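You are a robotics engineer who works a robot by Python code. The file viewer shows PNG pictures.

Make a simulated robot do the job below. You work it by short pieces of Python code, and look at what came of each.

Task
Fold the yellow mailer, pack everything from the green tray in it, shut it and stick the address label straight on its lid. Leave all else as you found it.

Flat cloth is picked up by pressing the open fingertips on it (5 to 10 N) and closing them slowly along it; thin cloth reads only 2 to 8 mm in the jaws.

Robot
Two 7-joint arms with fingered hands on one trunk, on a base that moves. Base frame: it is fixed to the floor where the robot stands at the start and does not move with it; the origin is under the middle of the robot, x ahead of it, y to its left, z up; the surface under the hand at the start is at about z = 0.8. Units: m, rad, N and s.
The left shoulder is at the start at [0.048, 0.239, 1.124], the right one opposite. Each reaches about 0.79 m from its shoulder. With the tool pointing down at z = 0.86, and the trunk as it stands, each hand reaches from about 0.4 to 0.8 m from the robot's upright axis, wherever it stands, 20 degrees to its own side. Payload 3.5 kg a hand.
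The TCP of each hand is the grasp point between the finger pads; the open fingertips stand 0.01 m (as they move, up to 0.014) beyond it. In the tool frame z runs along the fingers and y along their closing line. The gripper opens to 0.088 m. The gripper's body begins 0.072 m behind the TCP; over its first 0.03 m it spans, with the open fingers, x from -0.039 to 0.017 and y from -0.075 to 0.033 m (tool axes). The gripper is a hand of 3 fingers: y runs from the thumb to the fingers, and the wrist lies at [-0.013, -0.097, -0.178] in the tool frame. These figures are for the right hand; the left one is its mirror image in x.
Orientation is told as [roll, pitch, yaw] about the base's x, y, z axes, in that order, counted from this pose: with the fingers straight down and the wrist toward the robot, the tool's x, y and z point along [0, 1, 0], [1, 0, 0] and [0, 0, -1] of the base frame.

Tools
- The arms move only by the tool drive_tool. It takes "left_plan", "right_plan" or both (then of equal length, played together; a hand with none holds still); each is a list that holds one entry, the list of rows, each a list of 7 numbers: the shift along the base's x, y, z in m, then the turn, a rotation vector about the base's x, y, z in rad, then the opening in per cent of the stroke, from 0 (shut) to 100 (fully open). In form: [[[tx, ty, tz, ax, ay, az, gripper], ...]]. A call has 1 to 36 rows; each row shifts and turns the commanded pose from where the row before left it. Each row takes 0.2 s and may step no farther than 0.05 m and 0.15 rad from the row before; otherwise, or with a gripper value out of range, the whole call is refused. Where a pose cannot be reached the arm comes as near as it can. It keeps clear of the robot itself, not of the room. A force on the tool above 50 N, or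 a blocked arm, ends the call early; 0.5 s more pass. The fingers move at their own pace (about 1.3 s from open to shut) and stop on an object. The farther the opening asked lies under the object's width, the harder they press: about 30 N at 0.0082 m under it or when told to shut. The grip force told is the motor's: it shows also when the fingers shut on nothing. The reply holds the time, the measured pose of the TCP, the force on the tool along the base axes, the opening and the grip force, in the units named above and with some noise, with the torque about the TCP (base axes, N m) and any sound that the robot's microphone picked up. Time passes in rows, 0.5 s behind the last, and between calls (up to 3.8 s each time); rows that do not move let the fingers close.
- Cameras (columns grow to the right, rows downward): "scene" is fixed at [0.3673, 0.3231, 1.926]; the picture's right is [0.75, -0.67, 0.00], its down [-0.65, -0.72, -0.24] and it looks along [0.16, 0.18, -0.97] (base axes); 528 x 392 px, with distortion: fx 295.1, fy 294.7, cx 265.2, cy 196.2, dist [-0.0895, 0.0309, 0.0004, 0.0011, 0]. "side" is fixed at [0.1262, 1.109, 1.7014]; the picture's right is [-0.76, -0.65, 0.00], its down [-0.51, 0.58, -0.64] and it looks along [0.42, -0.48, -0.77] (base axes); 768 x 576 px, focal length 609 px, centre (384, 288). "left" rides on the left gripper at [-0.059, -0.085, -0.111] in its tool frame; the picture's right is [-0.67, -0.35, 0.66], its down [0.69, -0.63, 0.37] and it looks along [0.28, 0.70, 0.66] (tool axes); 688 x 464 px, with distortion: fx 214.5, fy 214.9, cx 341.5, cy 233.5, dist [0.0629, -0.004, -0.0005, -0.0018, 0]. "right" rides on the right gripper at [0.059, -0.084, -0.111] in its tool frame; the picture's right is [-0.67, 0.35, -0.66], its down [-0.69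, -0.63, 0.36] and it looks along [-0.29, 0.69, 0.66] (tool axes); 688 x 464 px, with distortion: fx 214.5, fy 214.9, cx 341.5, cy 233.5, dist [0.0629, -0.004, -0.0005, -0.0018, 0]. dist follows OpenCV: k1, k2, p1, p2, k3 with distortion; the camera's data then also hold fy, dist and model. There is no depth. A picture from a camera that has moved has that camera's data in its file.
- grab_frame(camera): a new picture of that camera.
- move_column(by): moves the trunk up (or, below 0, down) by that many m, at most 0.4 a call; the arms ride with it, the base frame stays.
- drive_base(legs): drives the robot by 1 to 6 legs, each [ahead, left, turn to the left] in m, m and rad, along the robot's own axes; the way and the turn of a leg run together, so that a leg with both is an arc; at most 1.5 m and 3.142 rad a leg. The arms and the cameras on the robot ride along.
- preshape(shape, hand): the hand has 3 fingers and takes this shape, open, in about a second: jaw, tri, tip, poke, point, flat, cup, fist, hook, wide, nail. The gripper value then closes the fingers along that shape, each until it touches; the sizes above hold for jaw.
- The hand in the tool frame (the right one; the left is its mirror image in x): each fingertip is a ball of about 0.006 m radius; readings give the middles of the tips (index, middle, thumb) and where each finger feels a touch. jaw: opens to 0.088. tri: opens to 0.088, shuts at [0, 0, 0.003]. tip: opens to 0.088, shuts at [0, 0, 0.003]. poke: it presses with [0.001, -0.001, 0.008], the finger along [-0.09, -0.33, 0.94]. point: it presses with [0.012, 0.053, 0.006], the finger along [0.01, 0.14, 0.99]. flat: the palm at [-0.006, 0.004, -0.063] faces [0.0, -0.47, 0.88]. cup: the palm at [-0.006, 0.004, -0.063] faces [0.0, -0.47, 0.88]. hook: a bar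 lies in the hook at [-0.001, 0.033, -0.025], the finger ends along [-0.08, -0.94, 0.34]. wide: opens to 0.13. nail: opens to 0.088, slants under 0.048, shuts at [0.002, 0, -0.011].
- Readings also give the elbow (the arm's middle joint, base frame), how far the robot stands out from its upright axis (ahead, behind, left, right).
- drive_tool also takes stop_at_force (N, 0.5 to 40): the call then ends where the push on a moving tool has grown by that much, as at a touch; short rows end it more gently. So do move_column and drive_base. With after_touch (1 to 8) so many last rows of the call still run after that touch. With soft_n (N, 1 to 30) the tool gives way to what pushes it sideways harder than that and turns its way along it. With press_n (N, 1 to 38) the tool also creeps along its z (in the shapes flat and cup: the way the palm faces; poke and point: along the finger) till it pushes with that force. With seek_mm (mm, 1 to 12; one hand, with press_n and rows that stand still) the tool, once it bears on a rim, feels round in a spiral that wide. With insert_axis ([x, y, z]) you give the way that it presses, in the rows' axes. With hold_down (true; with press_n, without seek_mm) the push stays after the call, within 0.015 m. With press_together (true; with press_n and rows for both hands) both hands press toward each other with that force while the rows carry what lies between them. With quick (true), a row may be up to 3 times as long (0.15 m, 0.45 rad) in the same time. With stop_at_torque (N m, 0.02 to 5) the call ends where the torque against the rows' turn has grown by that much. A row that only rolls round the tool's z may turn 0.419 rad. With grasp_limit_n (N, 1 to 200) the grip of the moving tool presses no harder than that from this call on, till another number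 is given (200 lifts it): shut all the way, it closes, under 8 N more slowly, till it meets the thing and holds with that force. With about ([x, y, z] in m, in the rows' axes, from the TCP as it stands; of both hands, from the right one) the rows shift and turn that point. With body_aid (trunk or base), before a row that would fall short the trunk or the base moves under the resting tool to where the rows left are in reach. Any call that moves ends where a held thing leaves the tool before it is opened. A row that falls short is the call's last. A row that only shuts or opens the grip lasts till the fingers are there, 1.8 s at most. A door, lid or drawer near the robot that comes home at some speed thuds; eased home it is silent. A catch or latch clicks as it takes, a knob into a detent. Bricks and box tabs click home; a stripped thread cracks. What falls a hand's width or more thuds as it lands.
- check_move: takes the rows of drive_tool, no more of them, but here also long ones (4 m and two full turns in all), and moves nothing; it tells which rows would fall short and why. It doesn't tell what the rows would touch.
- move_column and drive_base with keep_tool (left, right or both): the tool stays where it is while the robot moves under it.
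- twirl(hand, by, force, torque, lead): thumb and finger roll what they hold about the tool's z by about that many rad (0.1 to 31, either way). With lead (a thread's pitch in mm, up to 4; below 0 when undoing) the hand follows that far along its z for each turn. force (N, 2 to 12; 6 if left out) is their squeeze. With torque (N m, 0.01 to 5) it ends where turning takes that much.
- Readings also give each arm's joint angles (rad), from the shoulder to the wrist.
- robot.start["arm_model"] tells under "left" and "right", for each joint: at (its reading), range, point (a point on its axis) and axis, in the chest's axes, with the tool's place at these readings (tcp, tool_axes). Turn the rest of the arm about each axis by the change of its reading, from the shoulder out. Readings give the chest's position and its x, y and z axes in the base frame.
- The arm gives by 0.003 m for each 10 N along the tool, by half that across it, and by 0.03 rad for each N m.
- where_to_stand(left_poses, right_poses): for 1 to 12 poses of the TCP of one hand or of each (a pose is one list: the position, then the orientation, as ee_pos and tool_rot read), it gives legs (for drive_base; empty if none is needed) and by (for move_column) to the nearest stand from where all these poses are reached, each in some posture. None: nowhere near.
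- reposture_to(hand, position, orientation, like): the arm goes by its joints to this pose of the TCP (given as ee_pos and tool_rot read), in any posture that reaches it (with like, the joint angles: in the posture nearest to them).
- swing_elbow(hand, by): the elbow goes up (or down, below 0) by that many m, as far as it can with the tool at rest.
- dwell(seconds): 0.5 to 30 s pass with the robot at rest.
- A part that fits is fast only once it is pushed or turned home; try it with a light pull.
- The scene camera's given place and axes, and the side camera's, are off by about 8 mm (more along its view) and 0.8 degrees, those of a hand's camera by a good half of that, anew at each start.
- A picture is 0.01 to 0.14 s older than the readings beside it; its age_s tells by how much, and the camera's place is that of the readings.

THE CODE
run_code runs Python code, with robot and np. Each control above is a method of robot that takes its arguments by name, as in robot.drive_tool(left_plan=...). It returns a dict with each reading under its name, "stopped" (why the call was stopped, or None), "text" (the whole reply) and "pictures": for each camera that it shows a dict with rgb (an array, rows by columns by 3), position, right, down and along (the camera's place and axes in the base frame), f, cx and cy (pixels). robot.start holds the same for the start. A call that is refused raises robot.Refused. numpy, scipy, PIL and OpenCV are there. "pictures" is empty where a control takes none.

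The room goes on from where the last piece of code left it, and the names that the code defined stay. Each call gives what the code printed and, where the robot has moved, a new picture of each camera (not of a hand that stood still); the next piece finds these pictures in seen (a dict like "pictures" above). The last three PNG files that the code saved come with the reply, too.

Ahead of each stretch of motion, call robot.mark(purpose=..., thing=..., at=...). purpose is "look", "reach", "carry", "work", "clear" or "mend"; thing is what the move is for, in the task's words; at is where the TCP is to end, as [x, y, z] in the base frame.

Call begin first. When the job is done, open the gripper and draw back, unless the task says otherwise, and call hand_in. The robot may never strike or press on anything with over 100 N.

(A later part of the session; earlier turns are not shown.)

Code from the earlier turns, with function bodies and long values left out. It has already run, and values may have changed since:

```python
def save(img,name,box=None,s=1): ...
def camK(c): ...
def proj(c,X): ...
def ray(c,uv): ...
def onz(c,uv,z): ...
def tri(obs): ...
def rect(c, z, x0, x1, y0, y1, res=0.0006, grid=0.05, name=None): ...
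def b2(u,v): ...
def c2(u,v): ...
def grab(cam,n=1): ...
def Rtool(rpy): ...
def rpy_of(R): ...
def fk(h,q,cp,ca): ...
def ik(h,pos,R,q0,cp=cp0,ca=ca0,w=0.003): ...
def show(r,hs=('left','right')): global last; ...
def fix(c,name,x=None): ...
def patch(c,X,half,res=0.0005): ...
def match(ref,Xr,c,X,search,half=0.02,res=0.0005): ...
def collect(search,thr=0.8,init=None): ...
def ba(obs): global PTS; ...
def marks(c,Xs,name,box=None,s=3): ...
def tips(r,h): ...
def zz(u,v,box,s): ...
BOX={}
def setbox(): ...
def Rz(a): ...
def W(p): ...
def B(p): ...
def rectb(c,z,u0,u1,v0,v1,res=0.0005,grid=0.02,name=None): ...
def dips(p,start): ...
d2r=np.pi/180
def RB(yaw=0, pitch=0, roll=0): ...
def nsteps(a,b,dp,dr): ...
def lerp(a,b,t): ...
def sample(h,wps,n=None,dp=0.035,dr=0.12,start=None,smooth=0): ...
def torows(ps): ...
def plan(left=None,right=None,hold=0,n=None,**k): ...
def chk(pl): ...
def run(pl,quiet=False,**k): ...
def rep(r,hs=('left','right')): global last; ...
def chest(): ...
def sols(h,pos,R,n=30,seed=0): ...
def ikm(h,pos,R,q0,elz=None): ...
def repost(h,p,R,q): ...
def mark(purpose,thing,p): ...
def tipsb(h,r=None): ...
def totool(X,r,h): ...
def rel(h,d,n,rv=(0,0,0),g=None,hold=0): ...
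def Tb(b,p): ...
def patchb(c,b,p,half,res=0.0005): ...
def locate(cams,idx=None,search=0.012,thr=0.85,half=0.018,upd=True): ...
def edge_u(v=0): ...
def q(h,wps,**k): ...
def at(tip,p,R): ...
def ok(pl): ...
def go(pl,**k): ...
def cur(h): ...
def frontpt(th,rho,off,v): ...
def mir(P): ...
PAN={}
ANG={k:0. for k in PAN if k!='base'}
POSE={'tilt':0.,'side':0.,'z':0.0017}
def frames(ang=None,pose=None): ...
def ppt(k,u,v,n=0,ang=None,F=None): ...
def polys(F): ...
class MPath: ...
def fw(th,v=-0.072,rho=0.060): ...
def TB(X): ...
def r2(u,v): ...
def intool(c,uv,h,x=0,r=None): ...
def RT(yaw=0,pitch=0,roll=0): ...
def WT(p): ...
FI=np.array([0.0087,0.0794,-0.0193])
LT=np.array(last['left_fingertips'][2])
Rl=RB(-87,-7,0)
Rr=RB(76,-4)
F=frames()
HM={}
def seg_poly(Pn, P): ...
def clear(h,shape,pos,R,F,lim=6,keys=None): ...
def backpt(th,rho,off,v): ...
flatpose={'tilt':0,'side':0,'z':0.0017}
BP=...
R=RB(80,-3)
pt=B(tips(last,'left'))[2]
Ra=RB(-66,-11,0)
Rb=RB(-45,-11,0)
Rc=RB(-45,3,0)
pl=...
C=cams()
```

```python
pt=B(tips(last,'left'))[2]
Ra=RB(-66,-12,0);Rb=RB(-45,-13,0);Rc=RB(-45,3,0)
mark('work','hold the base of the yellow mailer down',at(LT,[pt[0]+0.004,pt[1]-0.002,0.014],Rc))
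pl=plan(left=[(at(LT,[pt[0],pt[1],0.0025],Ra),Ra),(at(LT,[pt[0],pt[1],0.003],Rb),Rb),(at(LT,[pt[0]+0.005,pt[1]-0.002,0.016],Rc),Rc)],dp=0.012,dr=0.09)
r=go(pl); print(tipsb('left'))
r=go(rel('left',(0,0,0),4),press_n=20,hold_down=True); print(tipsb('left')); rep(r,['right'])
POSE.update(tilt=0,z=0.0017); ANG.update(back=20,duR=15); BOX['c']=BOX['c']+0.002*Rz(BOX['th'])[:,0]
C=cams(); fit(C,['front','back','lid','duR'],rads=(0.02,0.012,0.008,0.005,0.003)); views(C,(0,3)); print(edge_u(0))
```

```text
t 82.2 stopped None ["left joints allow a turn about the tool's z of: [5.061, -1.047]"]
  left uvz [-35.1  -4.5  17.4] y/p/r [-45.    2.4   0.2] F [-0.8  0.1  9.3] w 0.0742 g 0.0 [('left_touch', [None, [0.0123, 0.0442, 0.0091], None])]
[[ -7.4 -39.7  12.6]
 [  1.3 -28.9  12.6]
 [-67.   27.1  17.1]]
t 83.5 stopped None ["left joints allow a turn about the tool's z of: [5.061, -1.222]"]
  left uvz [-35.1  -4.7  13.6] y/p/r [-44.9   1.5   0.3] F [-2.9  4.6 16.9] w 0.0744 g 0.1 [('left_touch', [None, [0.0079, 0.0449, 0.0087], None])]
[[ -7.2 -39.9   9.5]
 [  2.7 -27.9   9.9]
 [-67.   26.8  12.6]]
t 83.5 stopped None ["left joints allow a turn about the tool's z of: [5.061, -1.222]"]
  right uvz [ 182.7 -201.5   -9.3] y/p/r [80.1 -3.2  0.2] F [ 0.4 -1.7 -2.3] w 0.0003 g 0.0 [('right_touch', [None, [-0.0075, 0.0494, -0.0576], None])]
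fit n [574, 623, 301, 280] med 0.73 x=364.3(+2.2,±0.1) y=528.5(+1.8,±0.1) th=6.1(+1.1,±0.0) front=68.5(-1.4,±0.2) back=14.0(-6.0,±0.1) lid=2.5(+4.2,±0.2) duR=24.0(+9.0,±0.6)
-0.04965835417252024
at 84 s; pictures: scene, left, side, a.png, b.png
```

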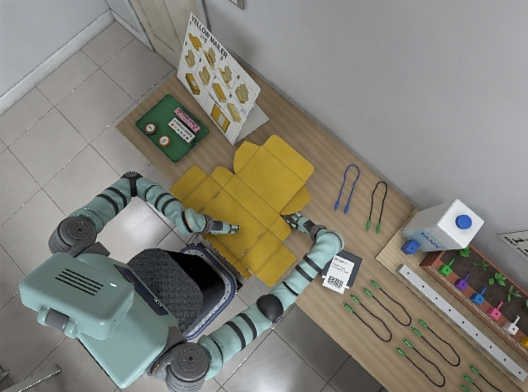

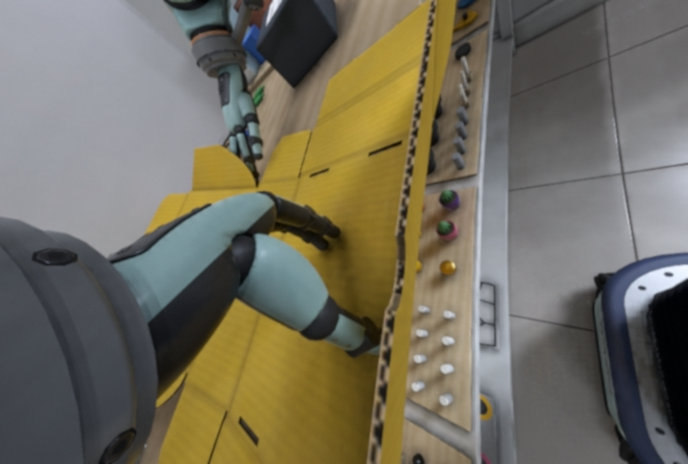

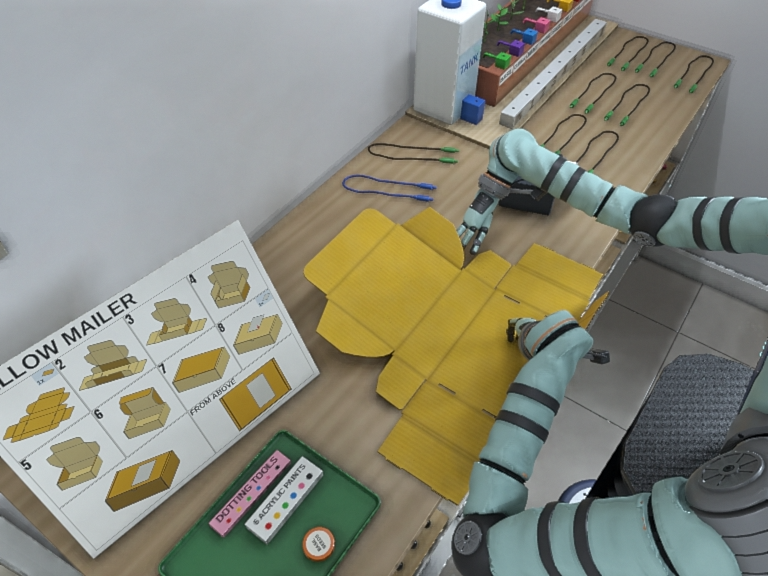

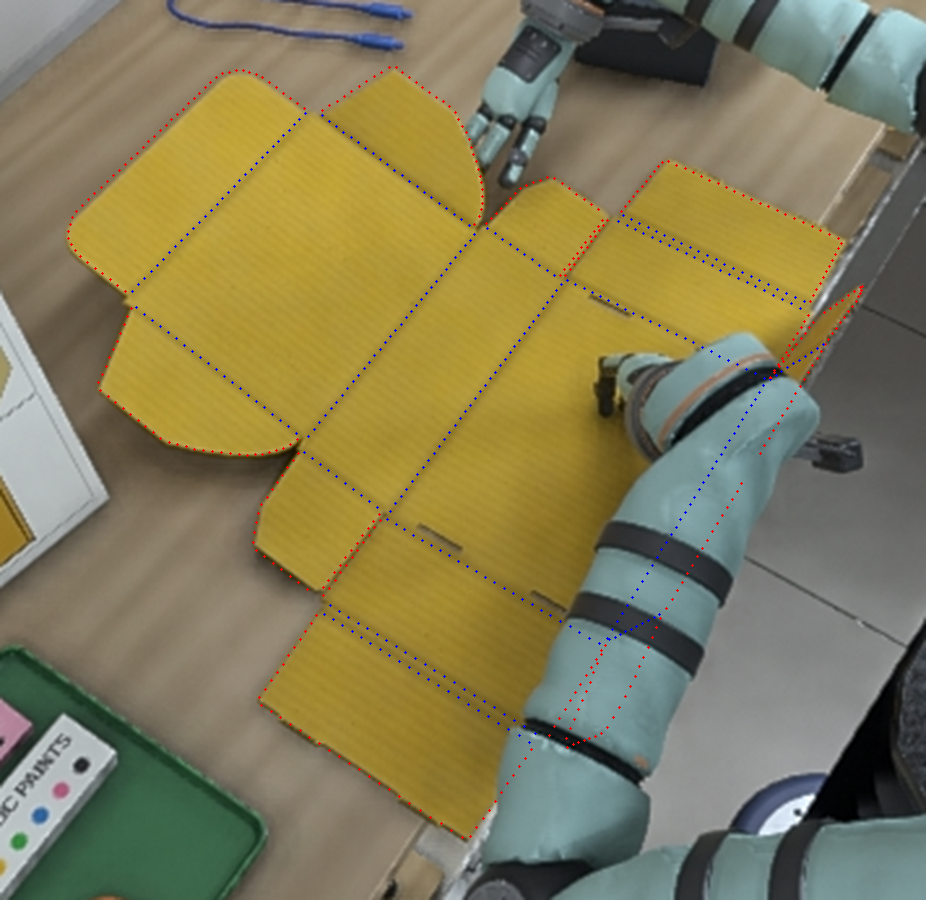

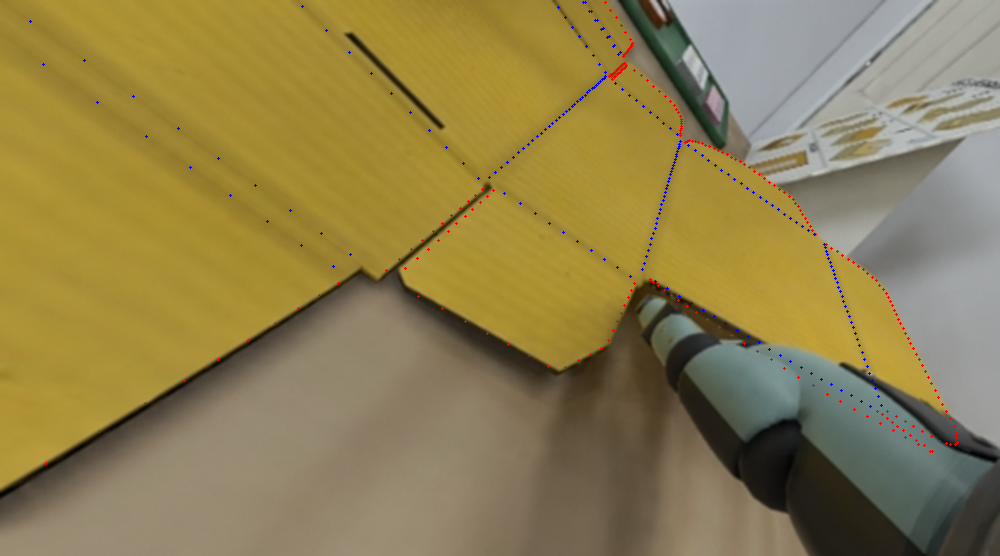

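```python
BP=[(25,0.108,0.031,-0.120,80),(40,0.104,0.026,-0.115,83),(55,0.096,0.021,-0.112,86),(70,0.085,0.015,-0.110,90),(85,0.073,0.009,-0.107,94),(100,0.064,0.008,-0.106,96)]
def bw(th,rho,off,v,yaw,pit=-3):
    R=RB(yaw,pit); return (at(FI,backpt(th,rho,off,v),R),R)
wps=[bw(*b) for b in BP]
mark('work','back wall of the yellow mailer',wps[-1][0])
r=go(plan(right=wps,dp=0.009,hold=3,smooth=1)); print(tipsb('right'),r['right_mean force']); rep(r,['left'])
ANG.update(back=100,lid=3,duR=15)
C=cams(); fit(C,['front','back','lid','duR'],rads=(0.02,0.012,0.008,0.005,0.003)); fit(C,['front','back','lid','duR','duL','tuck','beR','beL'],rads=(0.006,0.003)); views(C,(0,2,3)); print(edge_u(0))
```

```text
t 88.2 stopped None ["right joints allow a turn about the tool's z of: [2.618, -3.491]"]
  right uvz [  93.3 -181.5   45.7] y/p/r [95.7 -3.6 -0.2] F [ 3.1 -0.8  4.2] w 0.0003 g 0.1 [('right_touch', [[0.013, 0.0867, -0.0241], None, [0.0289, 0.0434, -0.0445]])]
[[  76.6 -101.5   75.6]
 [  93.6  -91.5   69.6]
 [  54.4 -140.4   87.5]] [2.8, -1.06, 3.32]
t 88.2 stopped None ["right joints allow a turn about the tool's z of: [2.618, -3.491]"]
  left uvz [-38.1  -3.9  13.6] y/p/r [-45.6   1.    0.6] F [ 0.3  6.7 20.4] w 0.0764 g 0.0 [('left_touch', [None, [0.0075, 0.0472, 0.0099], None])]
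fit n [477, 593, 213, 281] med 0.88 x=366.4(+2.2,±0.1) y=527.1(-1.4,±0.1) th=6.6(+0.6,±0.0) front=69.5(+1.1,±0.2) back=97.1(-2.9,±0.2) lid=3.3(+0.3,±0.3) duR=12.6(-2.4,±0.4)
fit n [473, 598, 212, 279] med 0.87 x=366.7(+0.2,±0.1) y=527.1(+0.1,±0.1) th=6.6(-0.1,±0.0) front=69.4(-0.1,±0.2) back=96.1(-1.0,±0.2) lid=5.0(+1.7,±0.4) duR=12.8(+0.2,±0.4) duL=1.8(+1.8,±0.4) tuck=-1.2(-1.2,±0.4) beR=1.5(+1.5,±0.3) beL=1.7(+1.7,±0.4)
-0.0519148337492048
at 88 s; pictures: scene, right, side, a.png, b.png, c.png
```

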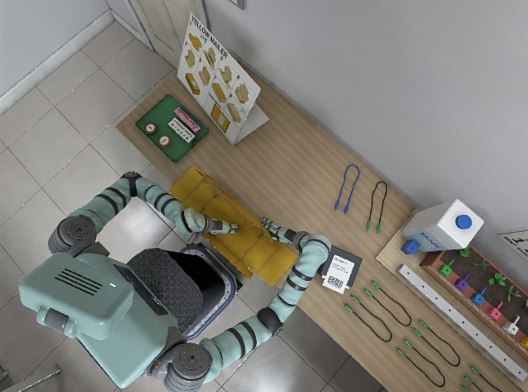

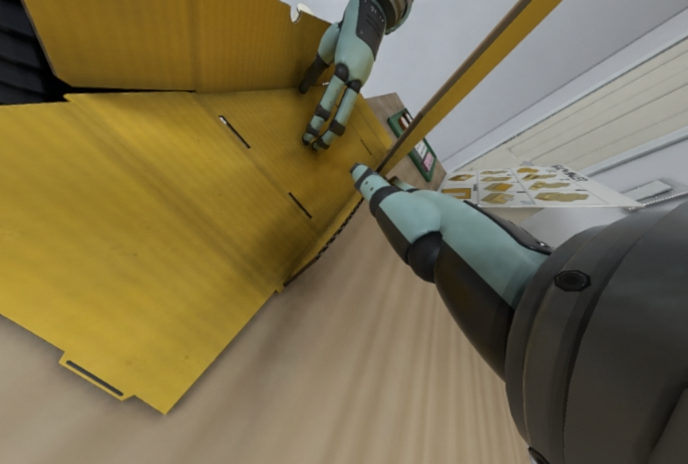

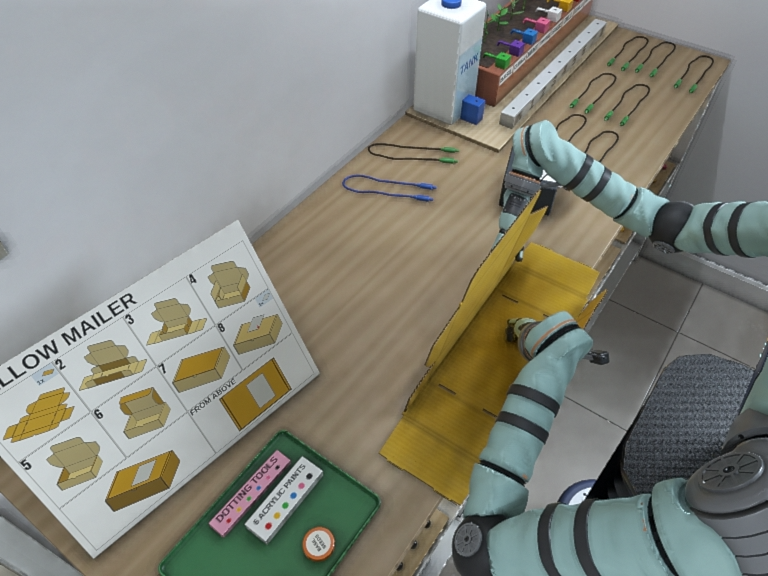

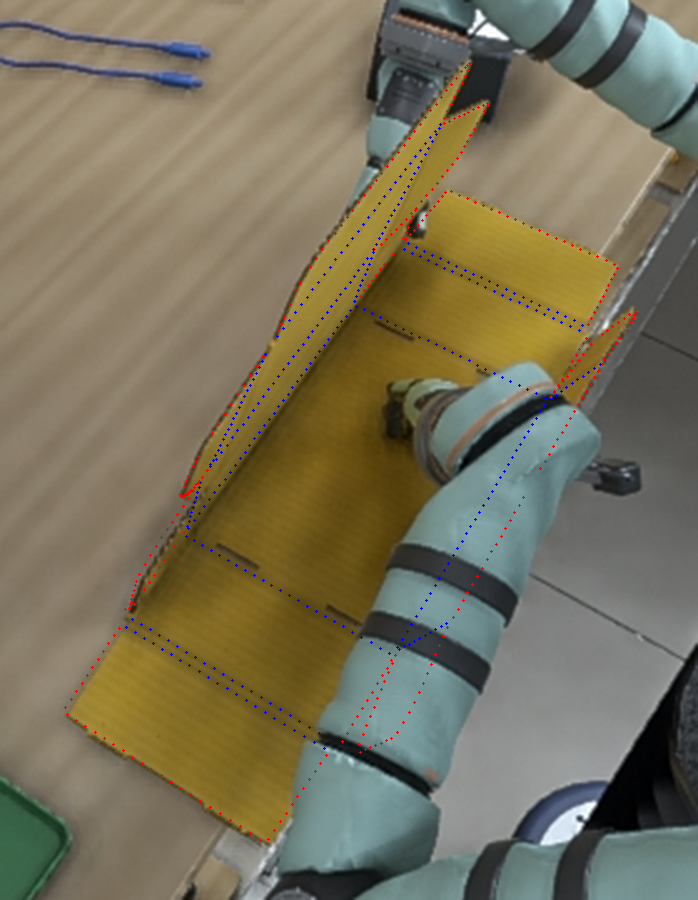

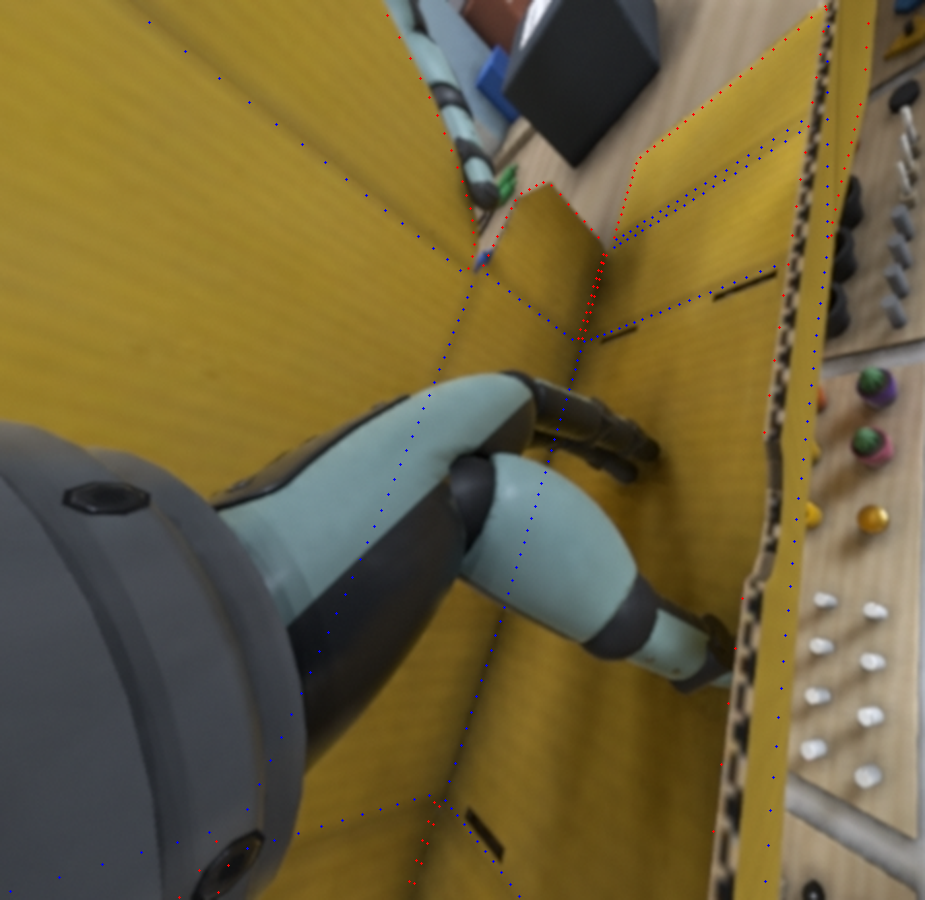

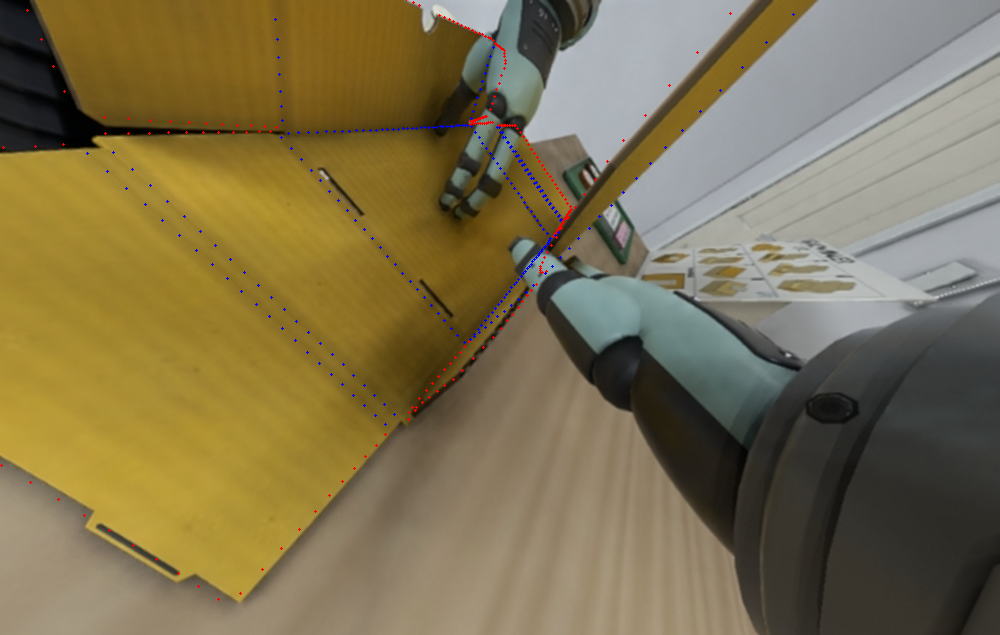

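```python
BP2=[(104,0.062,0.008,-0.109,97),(113,0.058,0.008,-0.110,98),(122,0.056,0.008,-0.110,98),(131,0.055,0.008,-0.110,98),(140,0.054,0.008,-0.110,98)]
wps=[bw(*b) for b in BP2]
mark('work','back wall of the yellow mailer',wps[-1][0])
r=go(plan(right=wps,dp=0.005,hold=2),stop_at_force=10); print(tipsb('right'),r.get('right_mean force')); rep(r,['left'])
ANG.update(back=134,lid=-15,duR=10)
C=cams(); fit(C,['back','lid'],rads=(0.02,0.012,0.008,0.005,0.003)); fit(C,['front','back','lid','duR','duL','tuck','beR','beL'],rads=(0.006,0.003)); views(C,(0,2,3)); print(edge_u(0))
```

```text
t 91.0 stopped None ["right joints allow a turn about the tool's z of: [2.443, -3.491]"]
  right uvz [  61.8 -187.6   21.3] y/p/r [96.8 -4.3  0.1] F [ 7.3 -3.5  7.7] w 0.0806 g 0.1 [('right_touch', [[0.0088, 0.0805, -0.0147], None, None])]
[[  47.3 -112.7   44.1]
 [  60.6  -97.9   46.2]
 [  23.1 -147.1   64.8]] [6.42, -1.59, 8.89]
t 91.0 stopped None ["right joints allow a turn about the tool's z of: [2.443, -3.491]"]
  left uvz [-40.5  -2.4  13.1] y/p/r [-46.1   1.    0.5] F [ 0.5  5.  20.8] w 0.0753 g 0.2 [('left_touch', [None, [0.0074, 0.0467, 0.009], None])]
fit n [478, 472, 210, 401] med 0.81 x=366.4(-0.2,±0.1) y=527.5(+0.4,±0.1) th=6.8(+0.2,±0.0) back=129.5(-4.5,±0.1) lid=-10.6(+4.4,±0.2)
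fit n [484, 468, 218, 383] med 0.77 x=366.3(-0.1,±0.1) y=527.5(+0.0,±0.1) th=6.9(+0.1,±0.0) front=69.5(+0.1,±0.2) back=129.8(+0.4,±0.2) lid=-11.3(-0.7,±0.2) duR=12.3(+2.3,±0.3) duL=0.6(-1.2,±0.3) tuck=-0.4(+0.8,±0.3) beR=0.6(-0.9,±0.3) beL=-1.1(-2.8,±0.3)
-0.05163114376827702
at 91 s; pictures: scene, right, side, a.png, b.png, c.png
```

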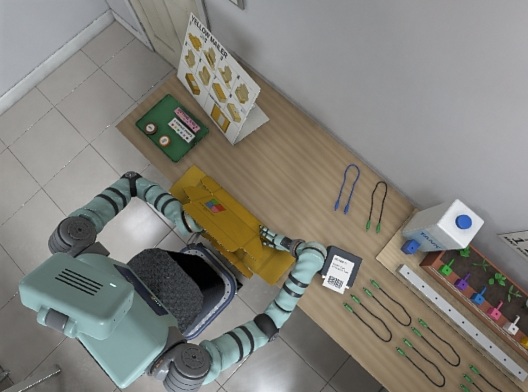

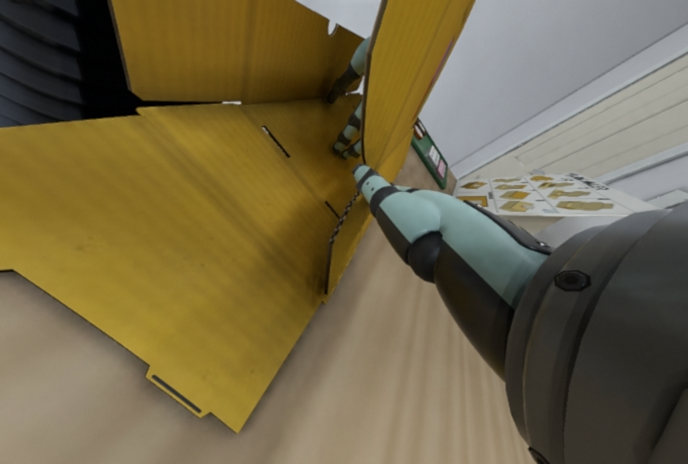

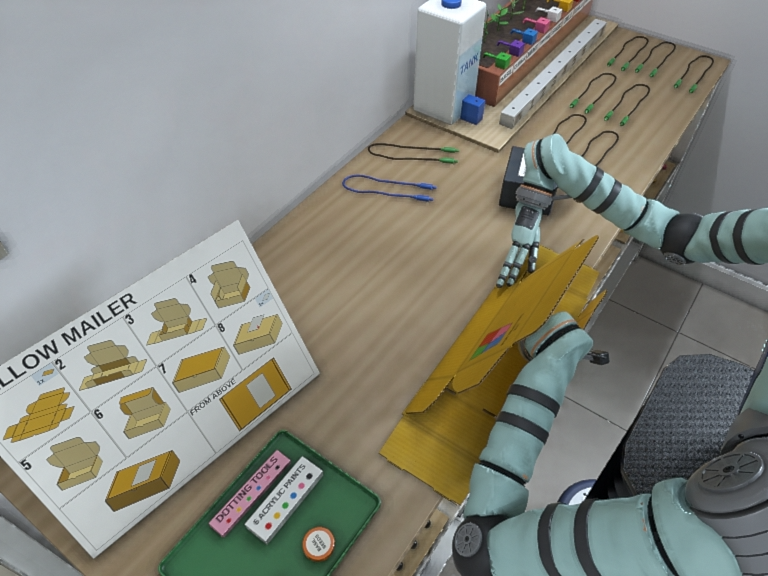

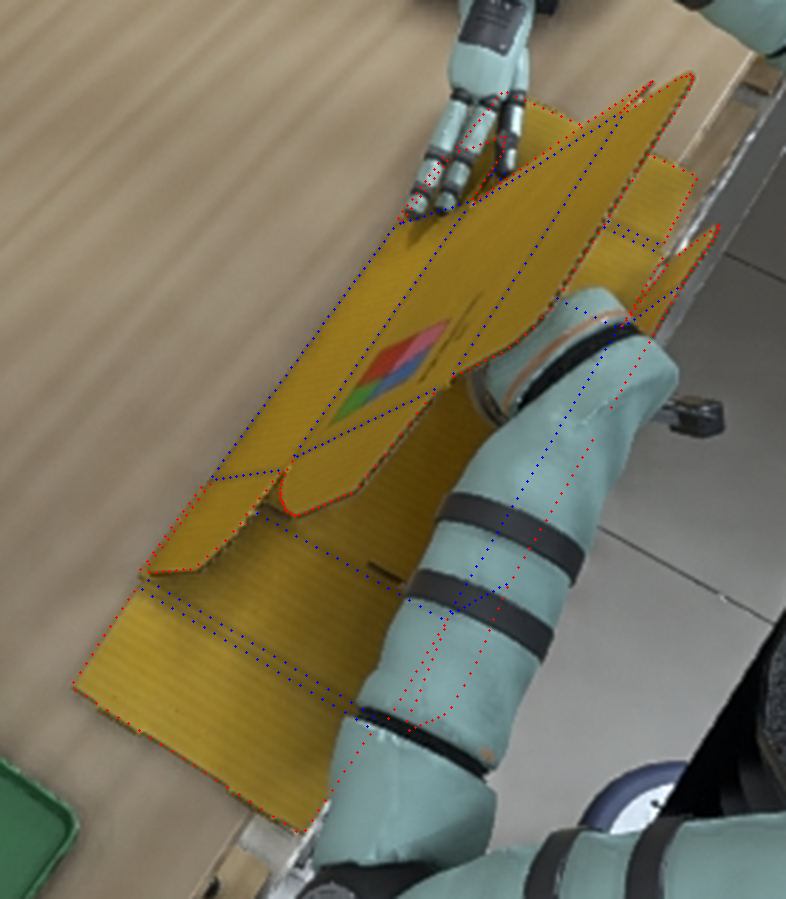

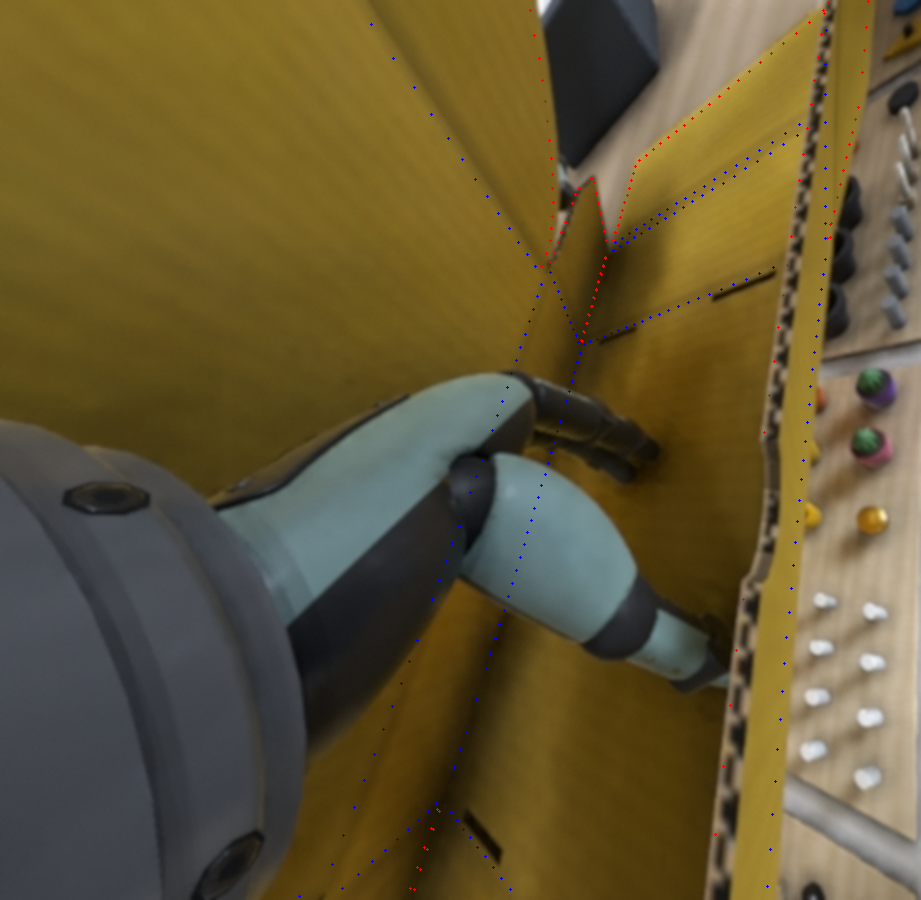

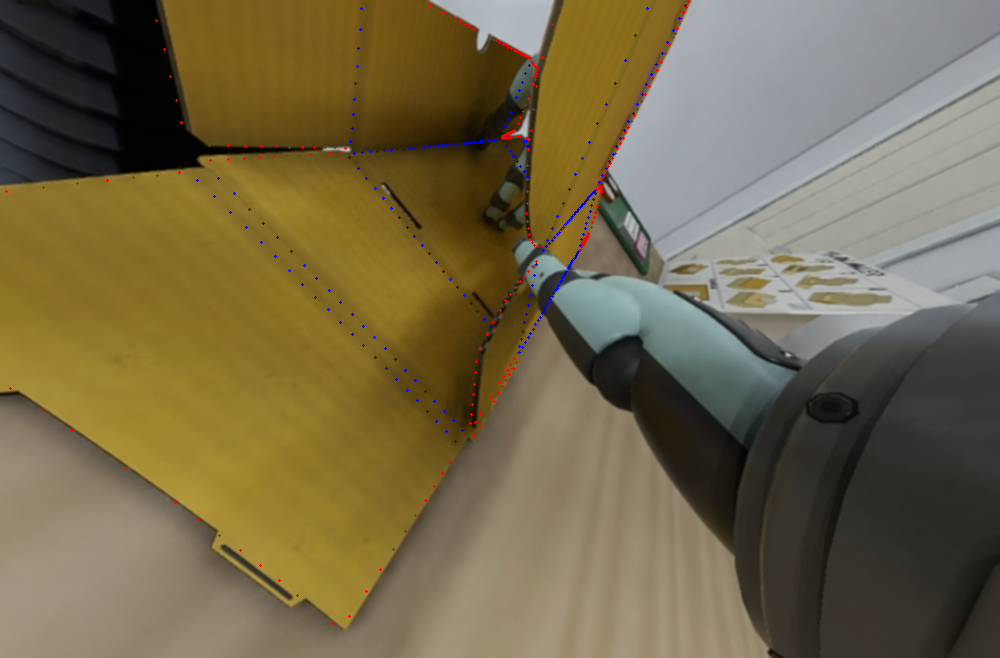

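```python
BP3=[(125,0.056,0.008,-0.111,98),(105,0.060,0.008,-0.114,98),(88,0.060,0.009,-0.125,100),(72,0.058,0.012,-0.150,102),(60,0.052,0.020,-0.178,102)]
wps=[bw(*b) for b in BP3]
mark('reach','right rear ear of the yellow mailer',wps[-1][0])
for b in BP3:
    a=dict(ANG); a.update(back=max(b[0],64),lid=-3); w=bw(*b); print(b[0],clear('right','flat',w[0],w[1],frames(a),4))
r=go(plan(right=wps,dp=0.012,hold=3,smooth=1)); print(tipsb('right'),r.get('right_mean force'))
ANG.update(back=66,lid=-4)
C=cams(); fit(C,['back','lid'],rads=(0.03,0.02,0.012,0.008,0.005,0.003)); fit(C,['front','back','lid','duR','duL','tuck','beR','beL'],rads=(0.006,0.003)); views(C,(0,3)); print(edge_u(0))
```

```text
125 ['idx2-back 0-', 'idx2-beR 4-']
105 ['idx2-back 0-', 'idx2-beR 2-']
88 ['idx2-back 3-', 'idx2-beR 1-']
72 ['idx2-beR 3-']
60 []
t 94.7 stopped None ["right joints allow a turn about the tool's z of: [4.014, -0.175]"]
  right uvz [ 147.3 -254.4   11.2] y/p/r [102.2  -2.6   0.2] F [ 0.2 -0.2 -0.5] w 0.0 g 0.0 
[[ 120.8 -178.4   35.6]
 [ 137.5 -164.4   33.5]
 [ 104.7 -216.1   54.2]] [0.21, 0.1, -0.23]
fit n [559, 599, 252, 415] med 0.73 x=365.7(-0.7,±0.1) y=527.4(-0.1,±0.1) th=6.9(+0.0,±0.0) back=55.2(-10.8,±0.1) lid=-1.4(+2.6,±0.2)
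fit n [557, 599, 253, 409] med 0.7 x=365.6(-0.0,±0.1) y=527.3(-0.1,±0.1) th=7.0(+0.1,±0.0) front=70.0(+0.5,±0.2) back=54.5(-0.6,±0.2) lid=-0.3(+1.0,±0.2) duR=12.8(+0.5,±0.2) duL=0.0(-0.6,±0.3) tuck=-1.3(-0.8,±0.3) beR=2.0(+1.4,±0.2) beL=0.9(+2.0,±0.3)
-0.05089861291831341
at 95 s; pictures: scene, right, side, a.png, b.png
```

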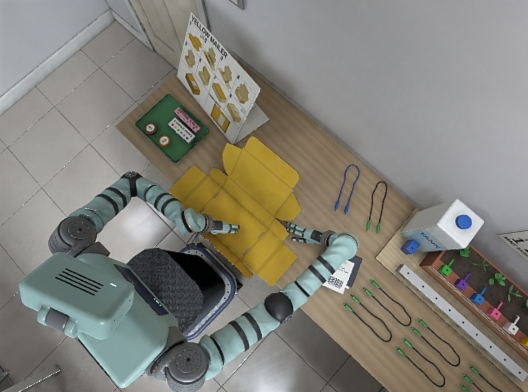

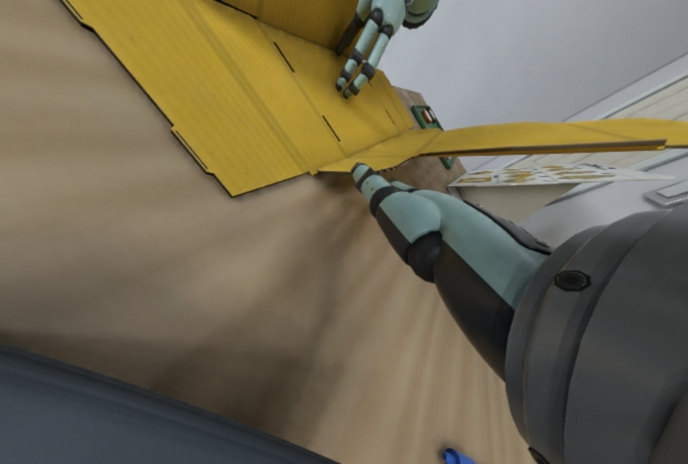

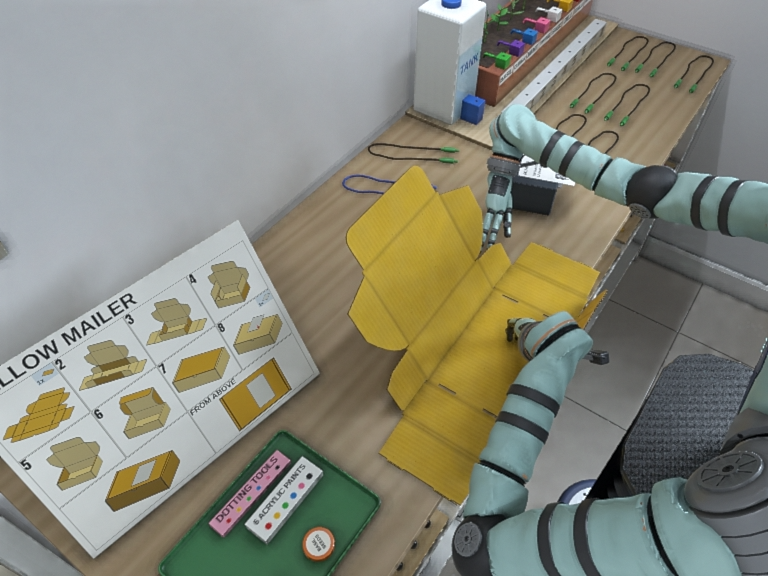

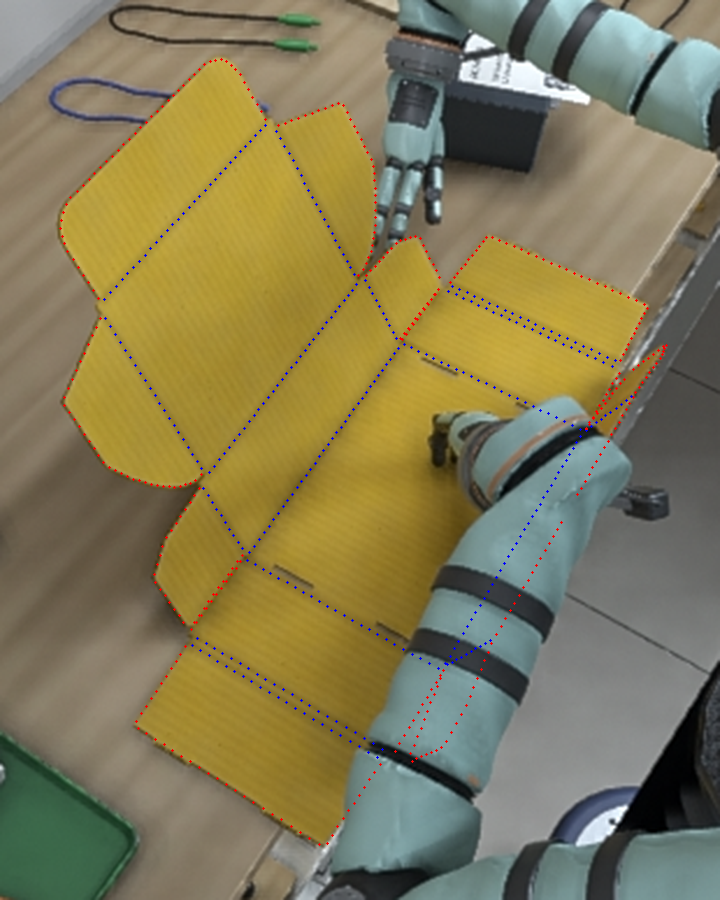

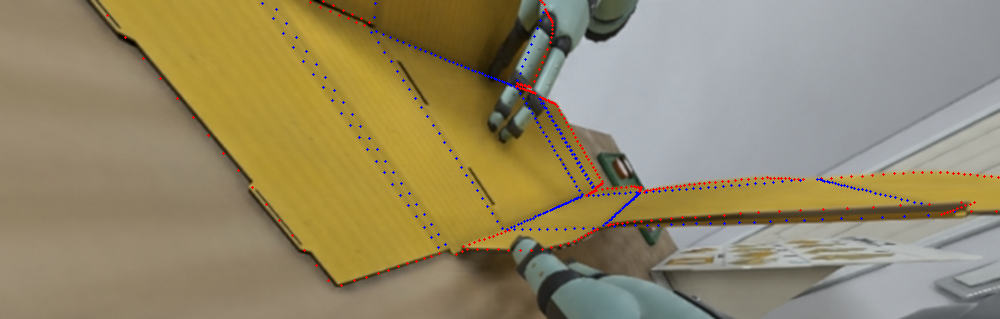

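```python
def mind(h,shape,pos,R,F,k,parts=None):
    mx=np.array([-1 if h=='left' else 1,1,1]); best=9
    for nm,(a,b,rad) in (HM[shape] if isinstance(shape,str) else shape).items():
        if parts and nm not in parts: continue
        t=np.linspace(0,1,14)[:,None]; X=B((np.array(a)*(1-t)+np.array(b)*t)*mx/1000@R.T+pos)
        Pn=(X-F[k][1])@F[k][0]; d=seg_poly(Pn,PAN[k][3]); best=min(best,d.min()-rad/1000-0.0012)
    return best
def touchpose(h,shape,tip,R,ang,k,u,v,parts=None,o0=45):
    F=frames(ang)
    for o in np.arange(o0,0,-0.5):
        pos=at(tip,ppt(k,u,v,-o,F=F),R)
        if mind(h,shape,pos,R,F,k,parts)<=0: break
    return pos,o,F
wps=[]
for ph,yaw,d in [(0,102,60),(25,100,62),(50,95,64),(75,87,66),(100,76,66),(120,65,65),(137,55,64),(152,47,62)]:
    a=dict(ANG); a.update(back=57+min(ph,30)/6,beR=ph); R=RB(yaw,-3)
    pos,o,F=touchpose('right','flat',FI,R,a,'beR',78.5+40,-120-d,('idx1','idx2','mid1','mid2'),o0=30)
    wps.append((pos,R)); print(ph,o,(B(pos+R@FI)*1000).round(0),clear('right','flat',pos,R,F,3))
pl=plan(right=wps,dp=0.012,hold=2,smooth=1); print(ok(pl),len(pl['right']))
```

```text
0 14.5 [ 112. -180.   27.] ['idx2-beR -0-']
25 7.5 [  81. -179.   46.] ['idx2-beR -0-']
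50 7.5 [  58. -167.   58.] ['idx2-beR -0-']
75 8.5 [  43. -145.   66.] ['idx2-beR 1-', 'mid2-beR -0-']
100 13.5 [  38. -122.   69.] ['mid2-beR -0-']
120 16.5 [  40. -102.   67.] ['mid2-beR -0-']
137 18.5 [ 47. -86.  64.] ['mid2-beR -0-']
152 21.0 [ 55. -75.  59.] ['mid2-beR -0-']
True 21
at 95 s; pictures: scene, side
```

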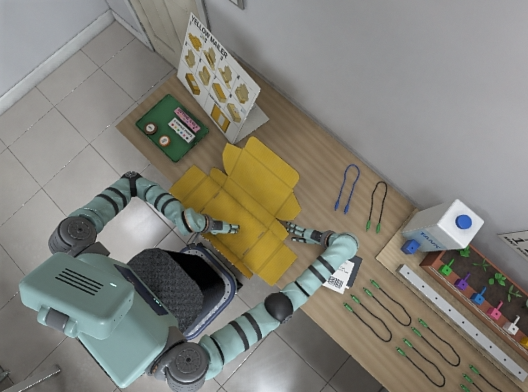

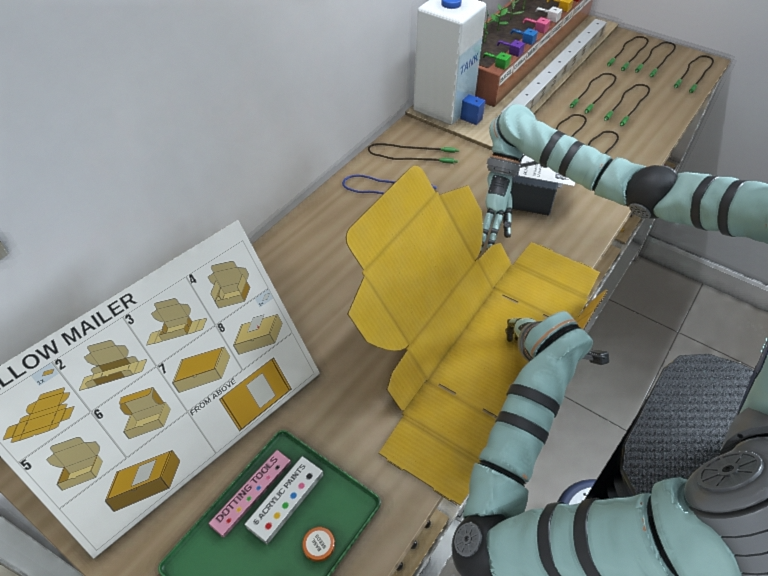

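```python
mark('work','right rear ear of the yellow mailer',wps[-1][0])
r=go(plan(right=wps[:6],dp=0.014,smooth=1)); print(tipsb('right'))
r=go(plan(right=wps[6:],dp=0.008,hold=2),stop_at_force=5); print(tipsb('right'),r.get('right_mean force'))
ANG.update(back=58,beR=145)
C=cams(); fit(C,['back','lid'],rads=(0.02,0.012,0.008,0.005)); fit(C,['back','lid','beR'],rads=(0.012,0.008,0.005,0.003)); views(C,(0,2,3))
```

```text
t 98.5 stopped None ["right joints allow a turn about the tool's z of: [1.745, -4.189]"]
  right uvz [  15.5 -175.1   43.2] y/p/r [65.3 -3.1 -0.1] F [-0.7 -0.9  0.1] w 0.0 g 0.1 [('right_touch', [None, [-0.0092, 0.0973, -0.0172], None])]
[[  40.8  -98.6   68.4]
 [  61.2  -98.3   65.3]
 [   4.1 -119.2   86.4]]
t 101.0 stopped None ["right joints allow a turn about the tool's z of: [1.047, -4.712]"]
  right uvz [   7.  -139.6   35.2] y/p/r [46.9 -3.   0.1] F [-0.3  0.2  1.5] w 0.0 g 0.0 [('right_touch', [None, [-0.008, 0.0932, -0.0121], None])]
[[ 55.2 -75.   60.3]
 [ 74.2 -82.6  54.5]
 [ 13.9 -82.9  78.4]] [0.1, -0.44, 0.44]
fit n [389, 440, 204, 228] med 0.9 x=366.9(+1.3,±0.1) y=526.4(-0.9,±0.1) th=7.1(+0.1,±0.0) back=45.0(-13.0,±0.3) lid=17.6(+18.0,±0.4)
fit n [382, 439, 197, 223] med 0.8 x=366.9(-0.0,±0.1) y=526.8(+0.3,±0.1) th=7.0(-0.0,±0.0) back=44.4(-0.6,±0.2) lid=18.6(+0.9,±0.4) beR=139.4(-5.6,±0.4)
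at 101 s; pictures: scene, right, side, a.png, b.png, c.png
```

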